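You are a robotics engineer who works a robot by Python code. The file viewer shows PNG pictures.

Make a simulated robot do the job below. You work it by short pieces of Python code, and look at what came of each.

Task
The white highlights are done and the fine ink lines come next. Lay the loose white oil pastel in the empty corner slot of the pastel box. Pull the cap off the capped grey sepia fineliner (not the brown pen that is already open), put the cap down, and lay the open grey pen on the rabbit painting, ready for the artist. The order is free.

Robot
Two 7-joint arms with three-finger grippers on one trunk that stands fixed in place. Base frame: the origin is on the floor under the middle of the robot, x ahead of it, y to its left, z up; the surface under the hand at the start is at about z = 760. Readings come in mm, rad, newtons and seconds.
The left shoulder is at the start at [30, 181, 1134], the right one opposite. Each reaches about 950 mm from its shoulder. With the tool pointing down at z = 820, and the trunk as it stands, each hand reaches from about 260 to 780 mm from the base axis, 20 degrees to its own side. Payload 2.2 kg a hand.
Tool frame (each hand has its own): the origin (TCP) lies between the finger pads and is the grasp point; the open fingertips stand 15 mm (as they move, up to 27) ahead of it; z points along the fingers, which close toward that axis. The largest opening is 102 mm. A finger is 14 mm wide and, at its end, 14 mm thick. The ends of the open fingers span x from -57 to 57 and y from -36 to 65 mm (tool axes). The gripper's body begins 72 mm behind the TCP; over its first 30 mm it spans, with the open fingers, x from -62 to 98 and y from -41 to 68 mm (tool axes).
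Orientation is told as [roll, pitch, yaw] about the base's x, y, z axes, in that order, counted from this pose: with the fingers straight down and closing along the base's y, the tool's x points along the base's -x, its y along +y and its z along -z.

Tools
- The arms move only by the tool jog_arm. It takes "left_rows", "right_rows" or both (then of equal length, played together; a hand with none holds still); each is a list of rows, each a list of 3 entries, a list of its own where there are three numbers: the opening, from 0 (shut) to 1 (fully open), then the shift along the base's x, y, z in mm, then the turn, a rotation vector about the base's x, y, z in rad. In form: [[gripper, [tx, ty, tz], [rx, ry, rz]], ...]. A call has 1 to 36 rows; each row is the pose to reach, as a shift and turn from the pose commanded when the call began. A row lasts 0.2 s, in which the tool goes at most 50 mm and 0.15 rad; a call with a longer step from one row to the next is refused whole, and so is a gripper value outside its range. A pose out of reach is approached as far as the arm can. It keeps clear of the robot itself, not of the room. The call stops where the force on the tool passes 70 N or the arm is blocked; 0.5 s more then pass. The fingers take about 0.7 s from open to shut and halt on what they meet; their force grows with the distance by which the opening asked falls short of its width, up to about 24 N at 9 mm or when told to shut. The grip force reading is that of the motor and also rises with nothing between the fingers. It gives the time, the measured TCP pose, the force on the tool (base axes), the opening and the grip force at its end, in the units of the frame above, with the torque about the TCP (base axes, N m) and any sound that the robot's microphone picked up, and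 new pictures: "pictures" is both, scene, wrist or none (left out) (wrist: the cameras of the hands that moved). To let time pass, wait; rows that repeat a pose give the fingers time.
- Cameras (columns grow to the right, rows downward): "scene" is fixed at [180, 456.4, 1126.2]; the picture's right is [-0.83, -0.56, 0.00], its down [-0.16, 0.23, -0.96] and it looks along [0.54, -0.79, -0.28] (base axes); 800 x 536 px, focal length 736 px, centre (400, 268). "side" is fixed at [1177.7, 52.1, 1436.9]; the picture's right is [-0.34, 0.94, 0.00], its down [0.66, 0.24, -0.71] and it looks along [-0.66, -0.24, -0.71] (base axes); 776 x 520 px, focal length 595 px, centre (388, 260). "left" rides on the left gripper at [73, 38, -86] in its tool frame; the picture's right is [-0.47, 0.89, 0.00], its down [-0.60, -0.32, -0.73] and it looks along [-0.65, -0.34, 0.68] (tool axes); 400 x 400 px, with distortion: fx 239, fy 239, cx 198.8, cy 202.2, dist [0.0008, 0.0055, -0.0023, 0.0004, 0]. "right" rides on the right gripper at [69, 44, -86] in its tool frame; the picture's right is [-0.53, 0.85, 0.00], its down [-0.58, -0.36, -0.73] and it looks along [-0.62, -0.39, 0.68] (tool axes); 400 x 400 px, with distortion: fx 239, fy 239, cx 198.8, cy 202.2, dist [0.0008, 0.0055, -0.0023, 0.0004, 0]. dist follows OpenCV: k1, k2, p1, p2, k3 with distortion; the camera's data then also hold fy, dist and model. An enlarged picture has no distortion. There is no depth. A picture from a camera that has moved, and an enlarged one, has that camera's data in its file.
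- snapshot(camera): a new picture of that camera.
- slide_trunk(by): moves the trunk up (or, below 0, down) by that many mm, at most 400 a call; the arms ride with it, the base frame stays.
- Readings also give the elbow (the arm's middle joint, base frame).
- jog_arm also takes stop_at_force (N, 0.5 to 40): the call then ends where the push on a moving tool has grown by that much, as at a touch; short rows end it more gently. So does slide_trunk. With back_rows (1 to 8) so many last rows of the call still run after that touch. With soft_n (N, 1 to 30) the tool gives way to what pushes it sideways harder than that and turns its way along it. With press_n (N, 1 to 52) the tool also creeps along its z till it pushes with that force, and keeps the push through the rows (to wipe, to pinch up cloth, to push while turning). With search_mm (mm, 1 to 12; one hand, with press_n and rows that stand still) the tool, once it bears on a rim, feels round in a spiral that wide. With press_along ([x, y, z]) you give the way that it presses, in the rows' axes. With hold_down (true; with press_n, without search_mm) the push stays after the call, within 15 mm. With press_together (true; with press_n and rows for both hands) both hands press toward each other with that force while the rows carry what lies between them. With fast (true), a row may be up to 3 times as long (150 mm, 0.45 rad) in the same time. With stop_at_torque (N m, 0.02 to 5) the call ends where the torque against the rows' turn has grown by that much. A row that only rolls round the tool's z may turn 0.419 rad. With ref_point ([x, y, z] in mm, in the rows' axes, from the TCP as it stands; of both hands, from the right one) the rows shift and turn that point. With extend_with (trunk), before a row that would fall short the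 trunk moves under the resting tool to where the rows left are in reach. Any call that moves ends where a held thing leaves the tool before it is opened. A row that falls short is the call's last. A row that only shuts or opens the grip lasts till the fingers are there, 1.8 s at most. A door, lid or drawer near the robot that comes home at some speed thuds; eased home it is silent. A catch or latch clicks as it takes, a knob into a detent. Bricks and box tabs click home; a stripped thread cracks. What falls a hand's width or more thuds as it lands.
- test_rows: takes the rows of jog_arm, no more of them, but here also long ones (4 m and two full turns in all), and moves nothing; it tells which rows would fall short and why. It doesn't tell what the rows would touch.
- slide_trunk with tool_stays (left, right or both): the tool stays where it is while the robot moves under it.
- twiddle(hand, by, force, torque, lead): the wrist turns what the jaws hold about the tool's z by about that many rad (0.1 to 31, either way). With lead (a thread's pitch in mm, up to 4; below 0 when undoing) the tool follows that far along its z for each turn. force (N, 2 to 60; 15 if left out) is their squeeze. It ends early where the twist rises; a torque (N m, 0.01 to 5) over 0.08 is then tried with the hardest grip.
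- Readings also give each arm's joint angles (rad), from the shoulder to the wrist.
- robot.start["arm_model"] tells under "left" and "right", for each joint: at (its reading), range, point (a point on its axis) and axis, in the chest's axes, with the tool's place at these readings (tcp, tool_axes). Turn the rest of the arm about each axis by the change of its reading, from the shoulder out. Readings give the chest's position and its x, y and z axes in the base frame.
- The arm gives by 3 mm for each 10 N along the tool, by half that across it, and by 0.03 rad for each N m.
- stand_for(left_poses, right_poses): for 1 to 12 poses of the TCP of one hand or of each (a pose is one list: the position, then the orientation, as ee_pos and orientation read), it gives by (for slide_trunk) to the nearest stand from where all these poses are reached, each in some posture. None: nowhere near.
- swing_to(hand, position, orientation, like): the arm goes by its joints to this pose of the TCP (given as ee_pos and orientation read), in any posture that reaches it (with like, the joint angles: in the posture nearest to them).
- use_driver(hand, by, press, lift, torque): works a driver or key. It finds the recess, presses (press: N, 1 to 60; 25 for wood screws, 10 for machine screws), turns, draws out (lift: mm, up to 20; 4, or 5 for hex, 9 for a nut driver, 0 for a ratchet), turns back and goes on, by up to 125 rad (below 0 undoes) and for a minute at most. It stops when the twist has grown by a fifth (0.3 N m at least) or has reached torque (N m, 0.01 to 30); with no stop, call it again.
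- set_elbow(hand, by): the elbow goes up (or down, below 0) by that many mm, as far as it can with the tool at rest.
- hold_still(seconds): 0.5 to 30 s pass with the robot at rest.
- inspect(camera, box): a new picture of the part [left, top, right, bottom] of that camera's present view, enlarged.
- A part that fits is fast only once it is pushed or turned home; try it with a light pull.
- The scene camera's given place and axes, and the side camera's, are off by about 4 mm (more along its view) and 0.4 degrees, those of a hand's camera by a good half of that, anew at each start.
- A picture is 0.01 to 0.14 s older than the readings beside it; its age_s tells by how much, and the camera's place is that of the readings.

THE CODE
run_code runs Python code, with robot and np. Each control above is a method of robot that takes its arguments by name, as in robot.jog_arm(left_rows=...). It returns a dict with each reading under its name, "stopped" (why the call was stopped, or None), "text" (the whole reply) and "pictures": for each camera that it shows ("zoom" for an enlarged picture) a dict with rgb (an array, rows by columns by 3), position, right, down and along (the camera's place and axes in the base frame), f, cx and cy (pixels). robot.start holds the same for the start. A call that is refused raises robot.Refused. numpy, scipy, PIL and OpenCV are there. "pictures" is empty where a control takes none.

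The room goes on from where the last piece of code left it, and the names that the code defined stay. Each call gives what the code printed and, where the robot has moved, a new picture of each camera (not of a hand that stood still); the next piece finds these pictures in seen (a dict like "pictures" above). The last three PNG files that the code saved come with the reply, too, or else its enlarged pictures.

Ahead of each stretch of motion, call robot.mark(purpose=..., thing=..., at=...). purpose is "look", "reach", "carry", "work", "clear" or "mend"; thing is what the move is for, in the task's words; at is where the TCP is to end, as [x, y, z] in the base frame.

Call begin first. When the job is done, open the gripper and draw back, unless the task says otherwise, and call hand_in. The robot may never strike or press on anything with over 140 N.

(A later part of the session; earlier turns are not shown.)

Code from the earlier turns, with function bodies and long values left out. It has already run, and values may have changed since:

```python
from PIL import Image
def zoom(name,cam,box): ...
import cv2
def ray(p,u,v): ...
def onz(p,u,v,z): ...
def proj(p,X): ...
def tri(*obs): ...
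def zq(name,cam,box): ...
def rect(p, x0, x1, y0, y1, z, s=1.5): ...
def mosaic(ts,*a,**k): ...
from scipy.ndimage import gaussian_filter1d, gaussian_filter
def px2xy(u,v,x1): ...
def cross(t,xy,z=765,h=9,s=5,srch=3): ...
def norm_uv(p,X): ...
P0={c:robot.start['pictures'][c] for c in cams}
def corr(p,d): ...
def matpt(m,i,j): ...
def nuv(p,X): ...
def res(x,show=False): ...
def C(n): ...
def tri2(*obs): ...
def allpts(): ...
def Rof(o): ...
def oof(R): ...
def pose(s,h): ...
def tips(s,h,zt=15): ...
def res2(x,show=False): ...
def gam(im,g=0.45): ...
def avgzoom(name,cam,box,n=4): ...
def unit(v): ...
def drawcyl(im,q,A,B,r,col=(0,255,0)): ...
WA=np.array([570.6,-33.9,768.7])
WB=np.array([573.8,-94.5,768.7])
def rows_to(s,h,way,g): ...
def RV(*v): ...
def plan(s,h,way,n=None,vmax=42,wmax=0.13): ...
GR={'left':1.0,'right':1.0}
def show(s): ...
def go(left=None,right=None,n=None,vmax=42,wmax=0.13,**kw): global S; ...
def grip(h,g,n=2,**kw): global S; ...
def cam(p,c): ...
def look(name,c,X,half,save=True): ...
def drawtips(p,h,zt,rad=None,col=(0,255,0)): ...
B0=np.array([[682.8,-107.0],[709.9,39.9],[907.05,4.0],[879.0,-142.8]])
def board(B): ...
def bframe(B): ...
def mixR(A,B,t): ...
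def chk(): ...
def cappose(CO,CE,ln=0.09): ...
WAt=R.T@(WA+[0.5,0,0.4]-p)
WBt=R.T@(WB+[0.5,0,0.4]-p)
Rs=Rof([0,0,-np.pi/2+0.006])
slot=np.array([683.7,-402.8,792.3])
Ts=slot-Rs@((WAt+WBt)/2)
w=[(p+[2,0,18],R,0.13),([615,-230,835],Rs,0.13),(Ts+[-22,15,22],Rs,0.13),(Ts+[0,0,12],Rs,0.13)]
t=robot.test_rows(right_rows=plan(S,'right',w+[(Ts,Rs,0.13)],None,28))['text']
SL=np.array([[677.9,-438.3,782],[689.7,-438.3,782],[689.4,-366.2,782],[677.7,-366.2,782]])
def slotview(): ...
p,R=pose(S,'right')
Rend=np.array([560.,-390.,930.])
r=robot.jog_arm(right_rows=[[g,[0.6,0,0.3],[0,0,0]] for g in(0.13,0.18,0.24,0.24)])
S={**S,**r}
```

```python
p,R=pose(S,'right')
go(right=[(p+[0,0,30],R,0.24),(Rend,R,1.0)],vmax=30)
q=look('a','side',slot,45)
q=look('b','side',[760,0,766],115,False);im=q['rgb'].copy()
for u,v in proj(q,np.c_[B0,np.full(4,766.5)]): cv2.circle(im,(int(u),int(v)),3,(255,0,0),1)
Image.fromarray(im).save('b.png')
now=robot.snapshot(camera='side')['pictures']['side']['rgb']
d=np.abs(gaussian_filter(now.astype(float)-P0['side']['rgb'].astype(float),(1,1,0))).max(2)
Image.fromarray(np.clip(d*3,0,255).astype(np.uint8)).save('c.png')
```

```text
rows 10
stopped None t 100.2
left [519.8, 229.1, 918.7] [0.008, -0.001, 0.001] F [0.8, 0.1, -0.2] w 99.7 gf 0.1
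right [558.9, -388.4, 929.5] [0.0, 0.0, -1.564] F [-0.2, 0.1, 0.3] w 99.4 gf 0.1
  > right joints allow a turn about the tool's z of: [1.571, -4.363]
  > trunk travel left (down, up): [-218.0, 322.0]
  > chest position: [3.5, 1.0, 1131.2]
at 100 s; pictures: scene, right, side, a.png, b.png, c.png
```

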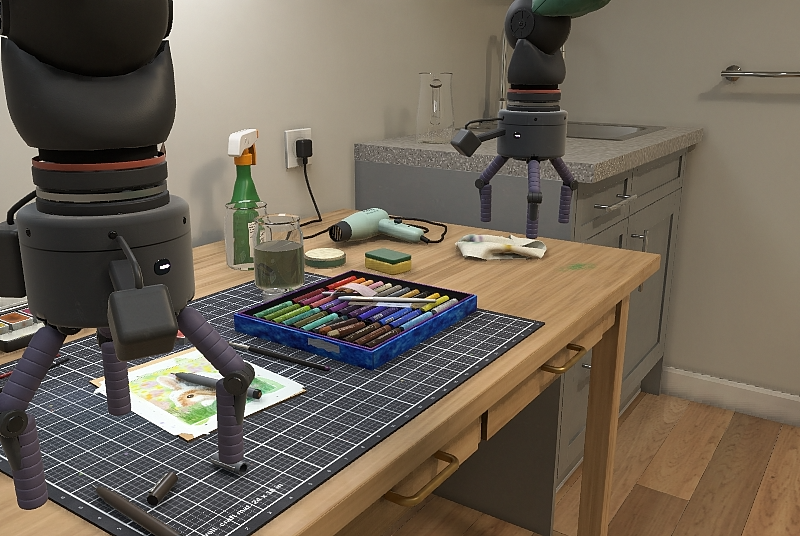

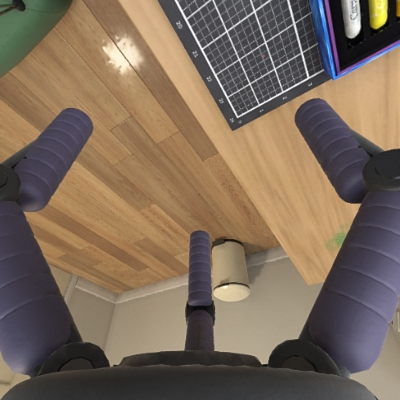

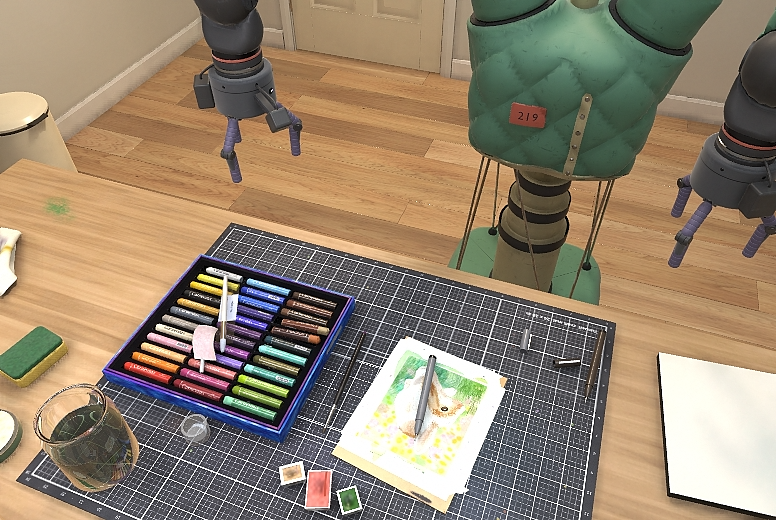

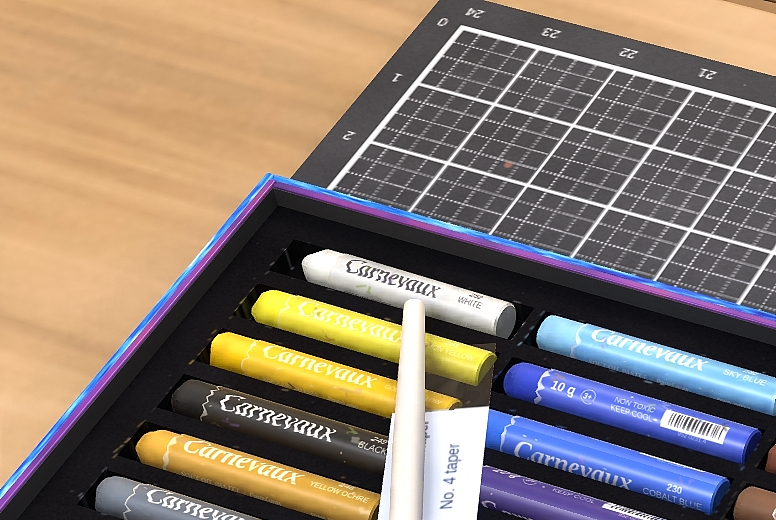

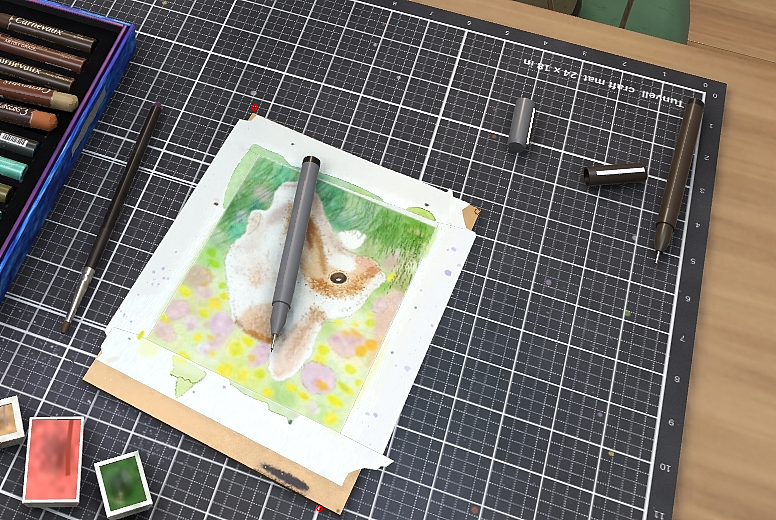

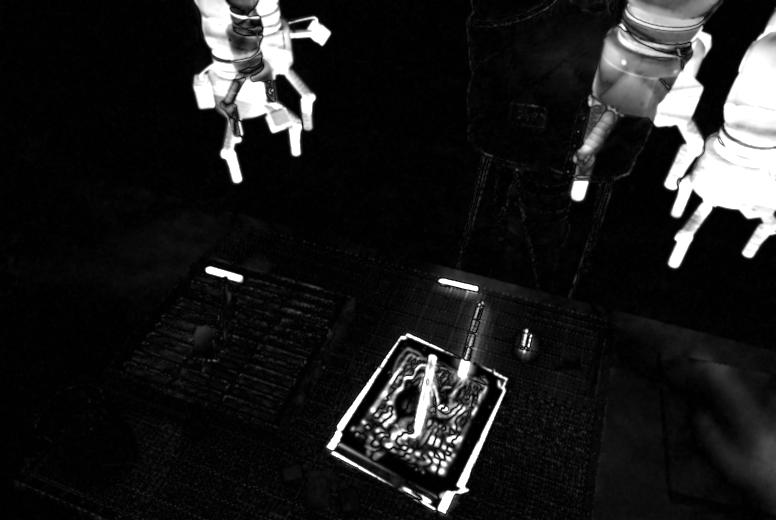

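Request:
hand_in()

```text
Handed in.
```

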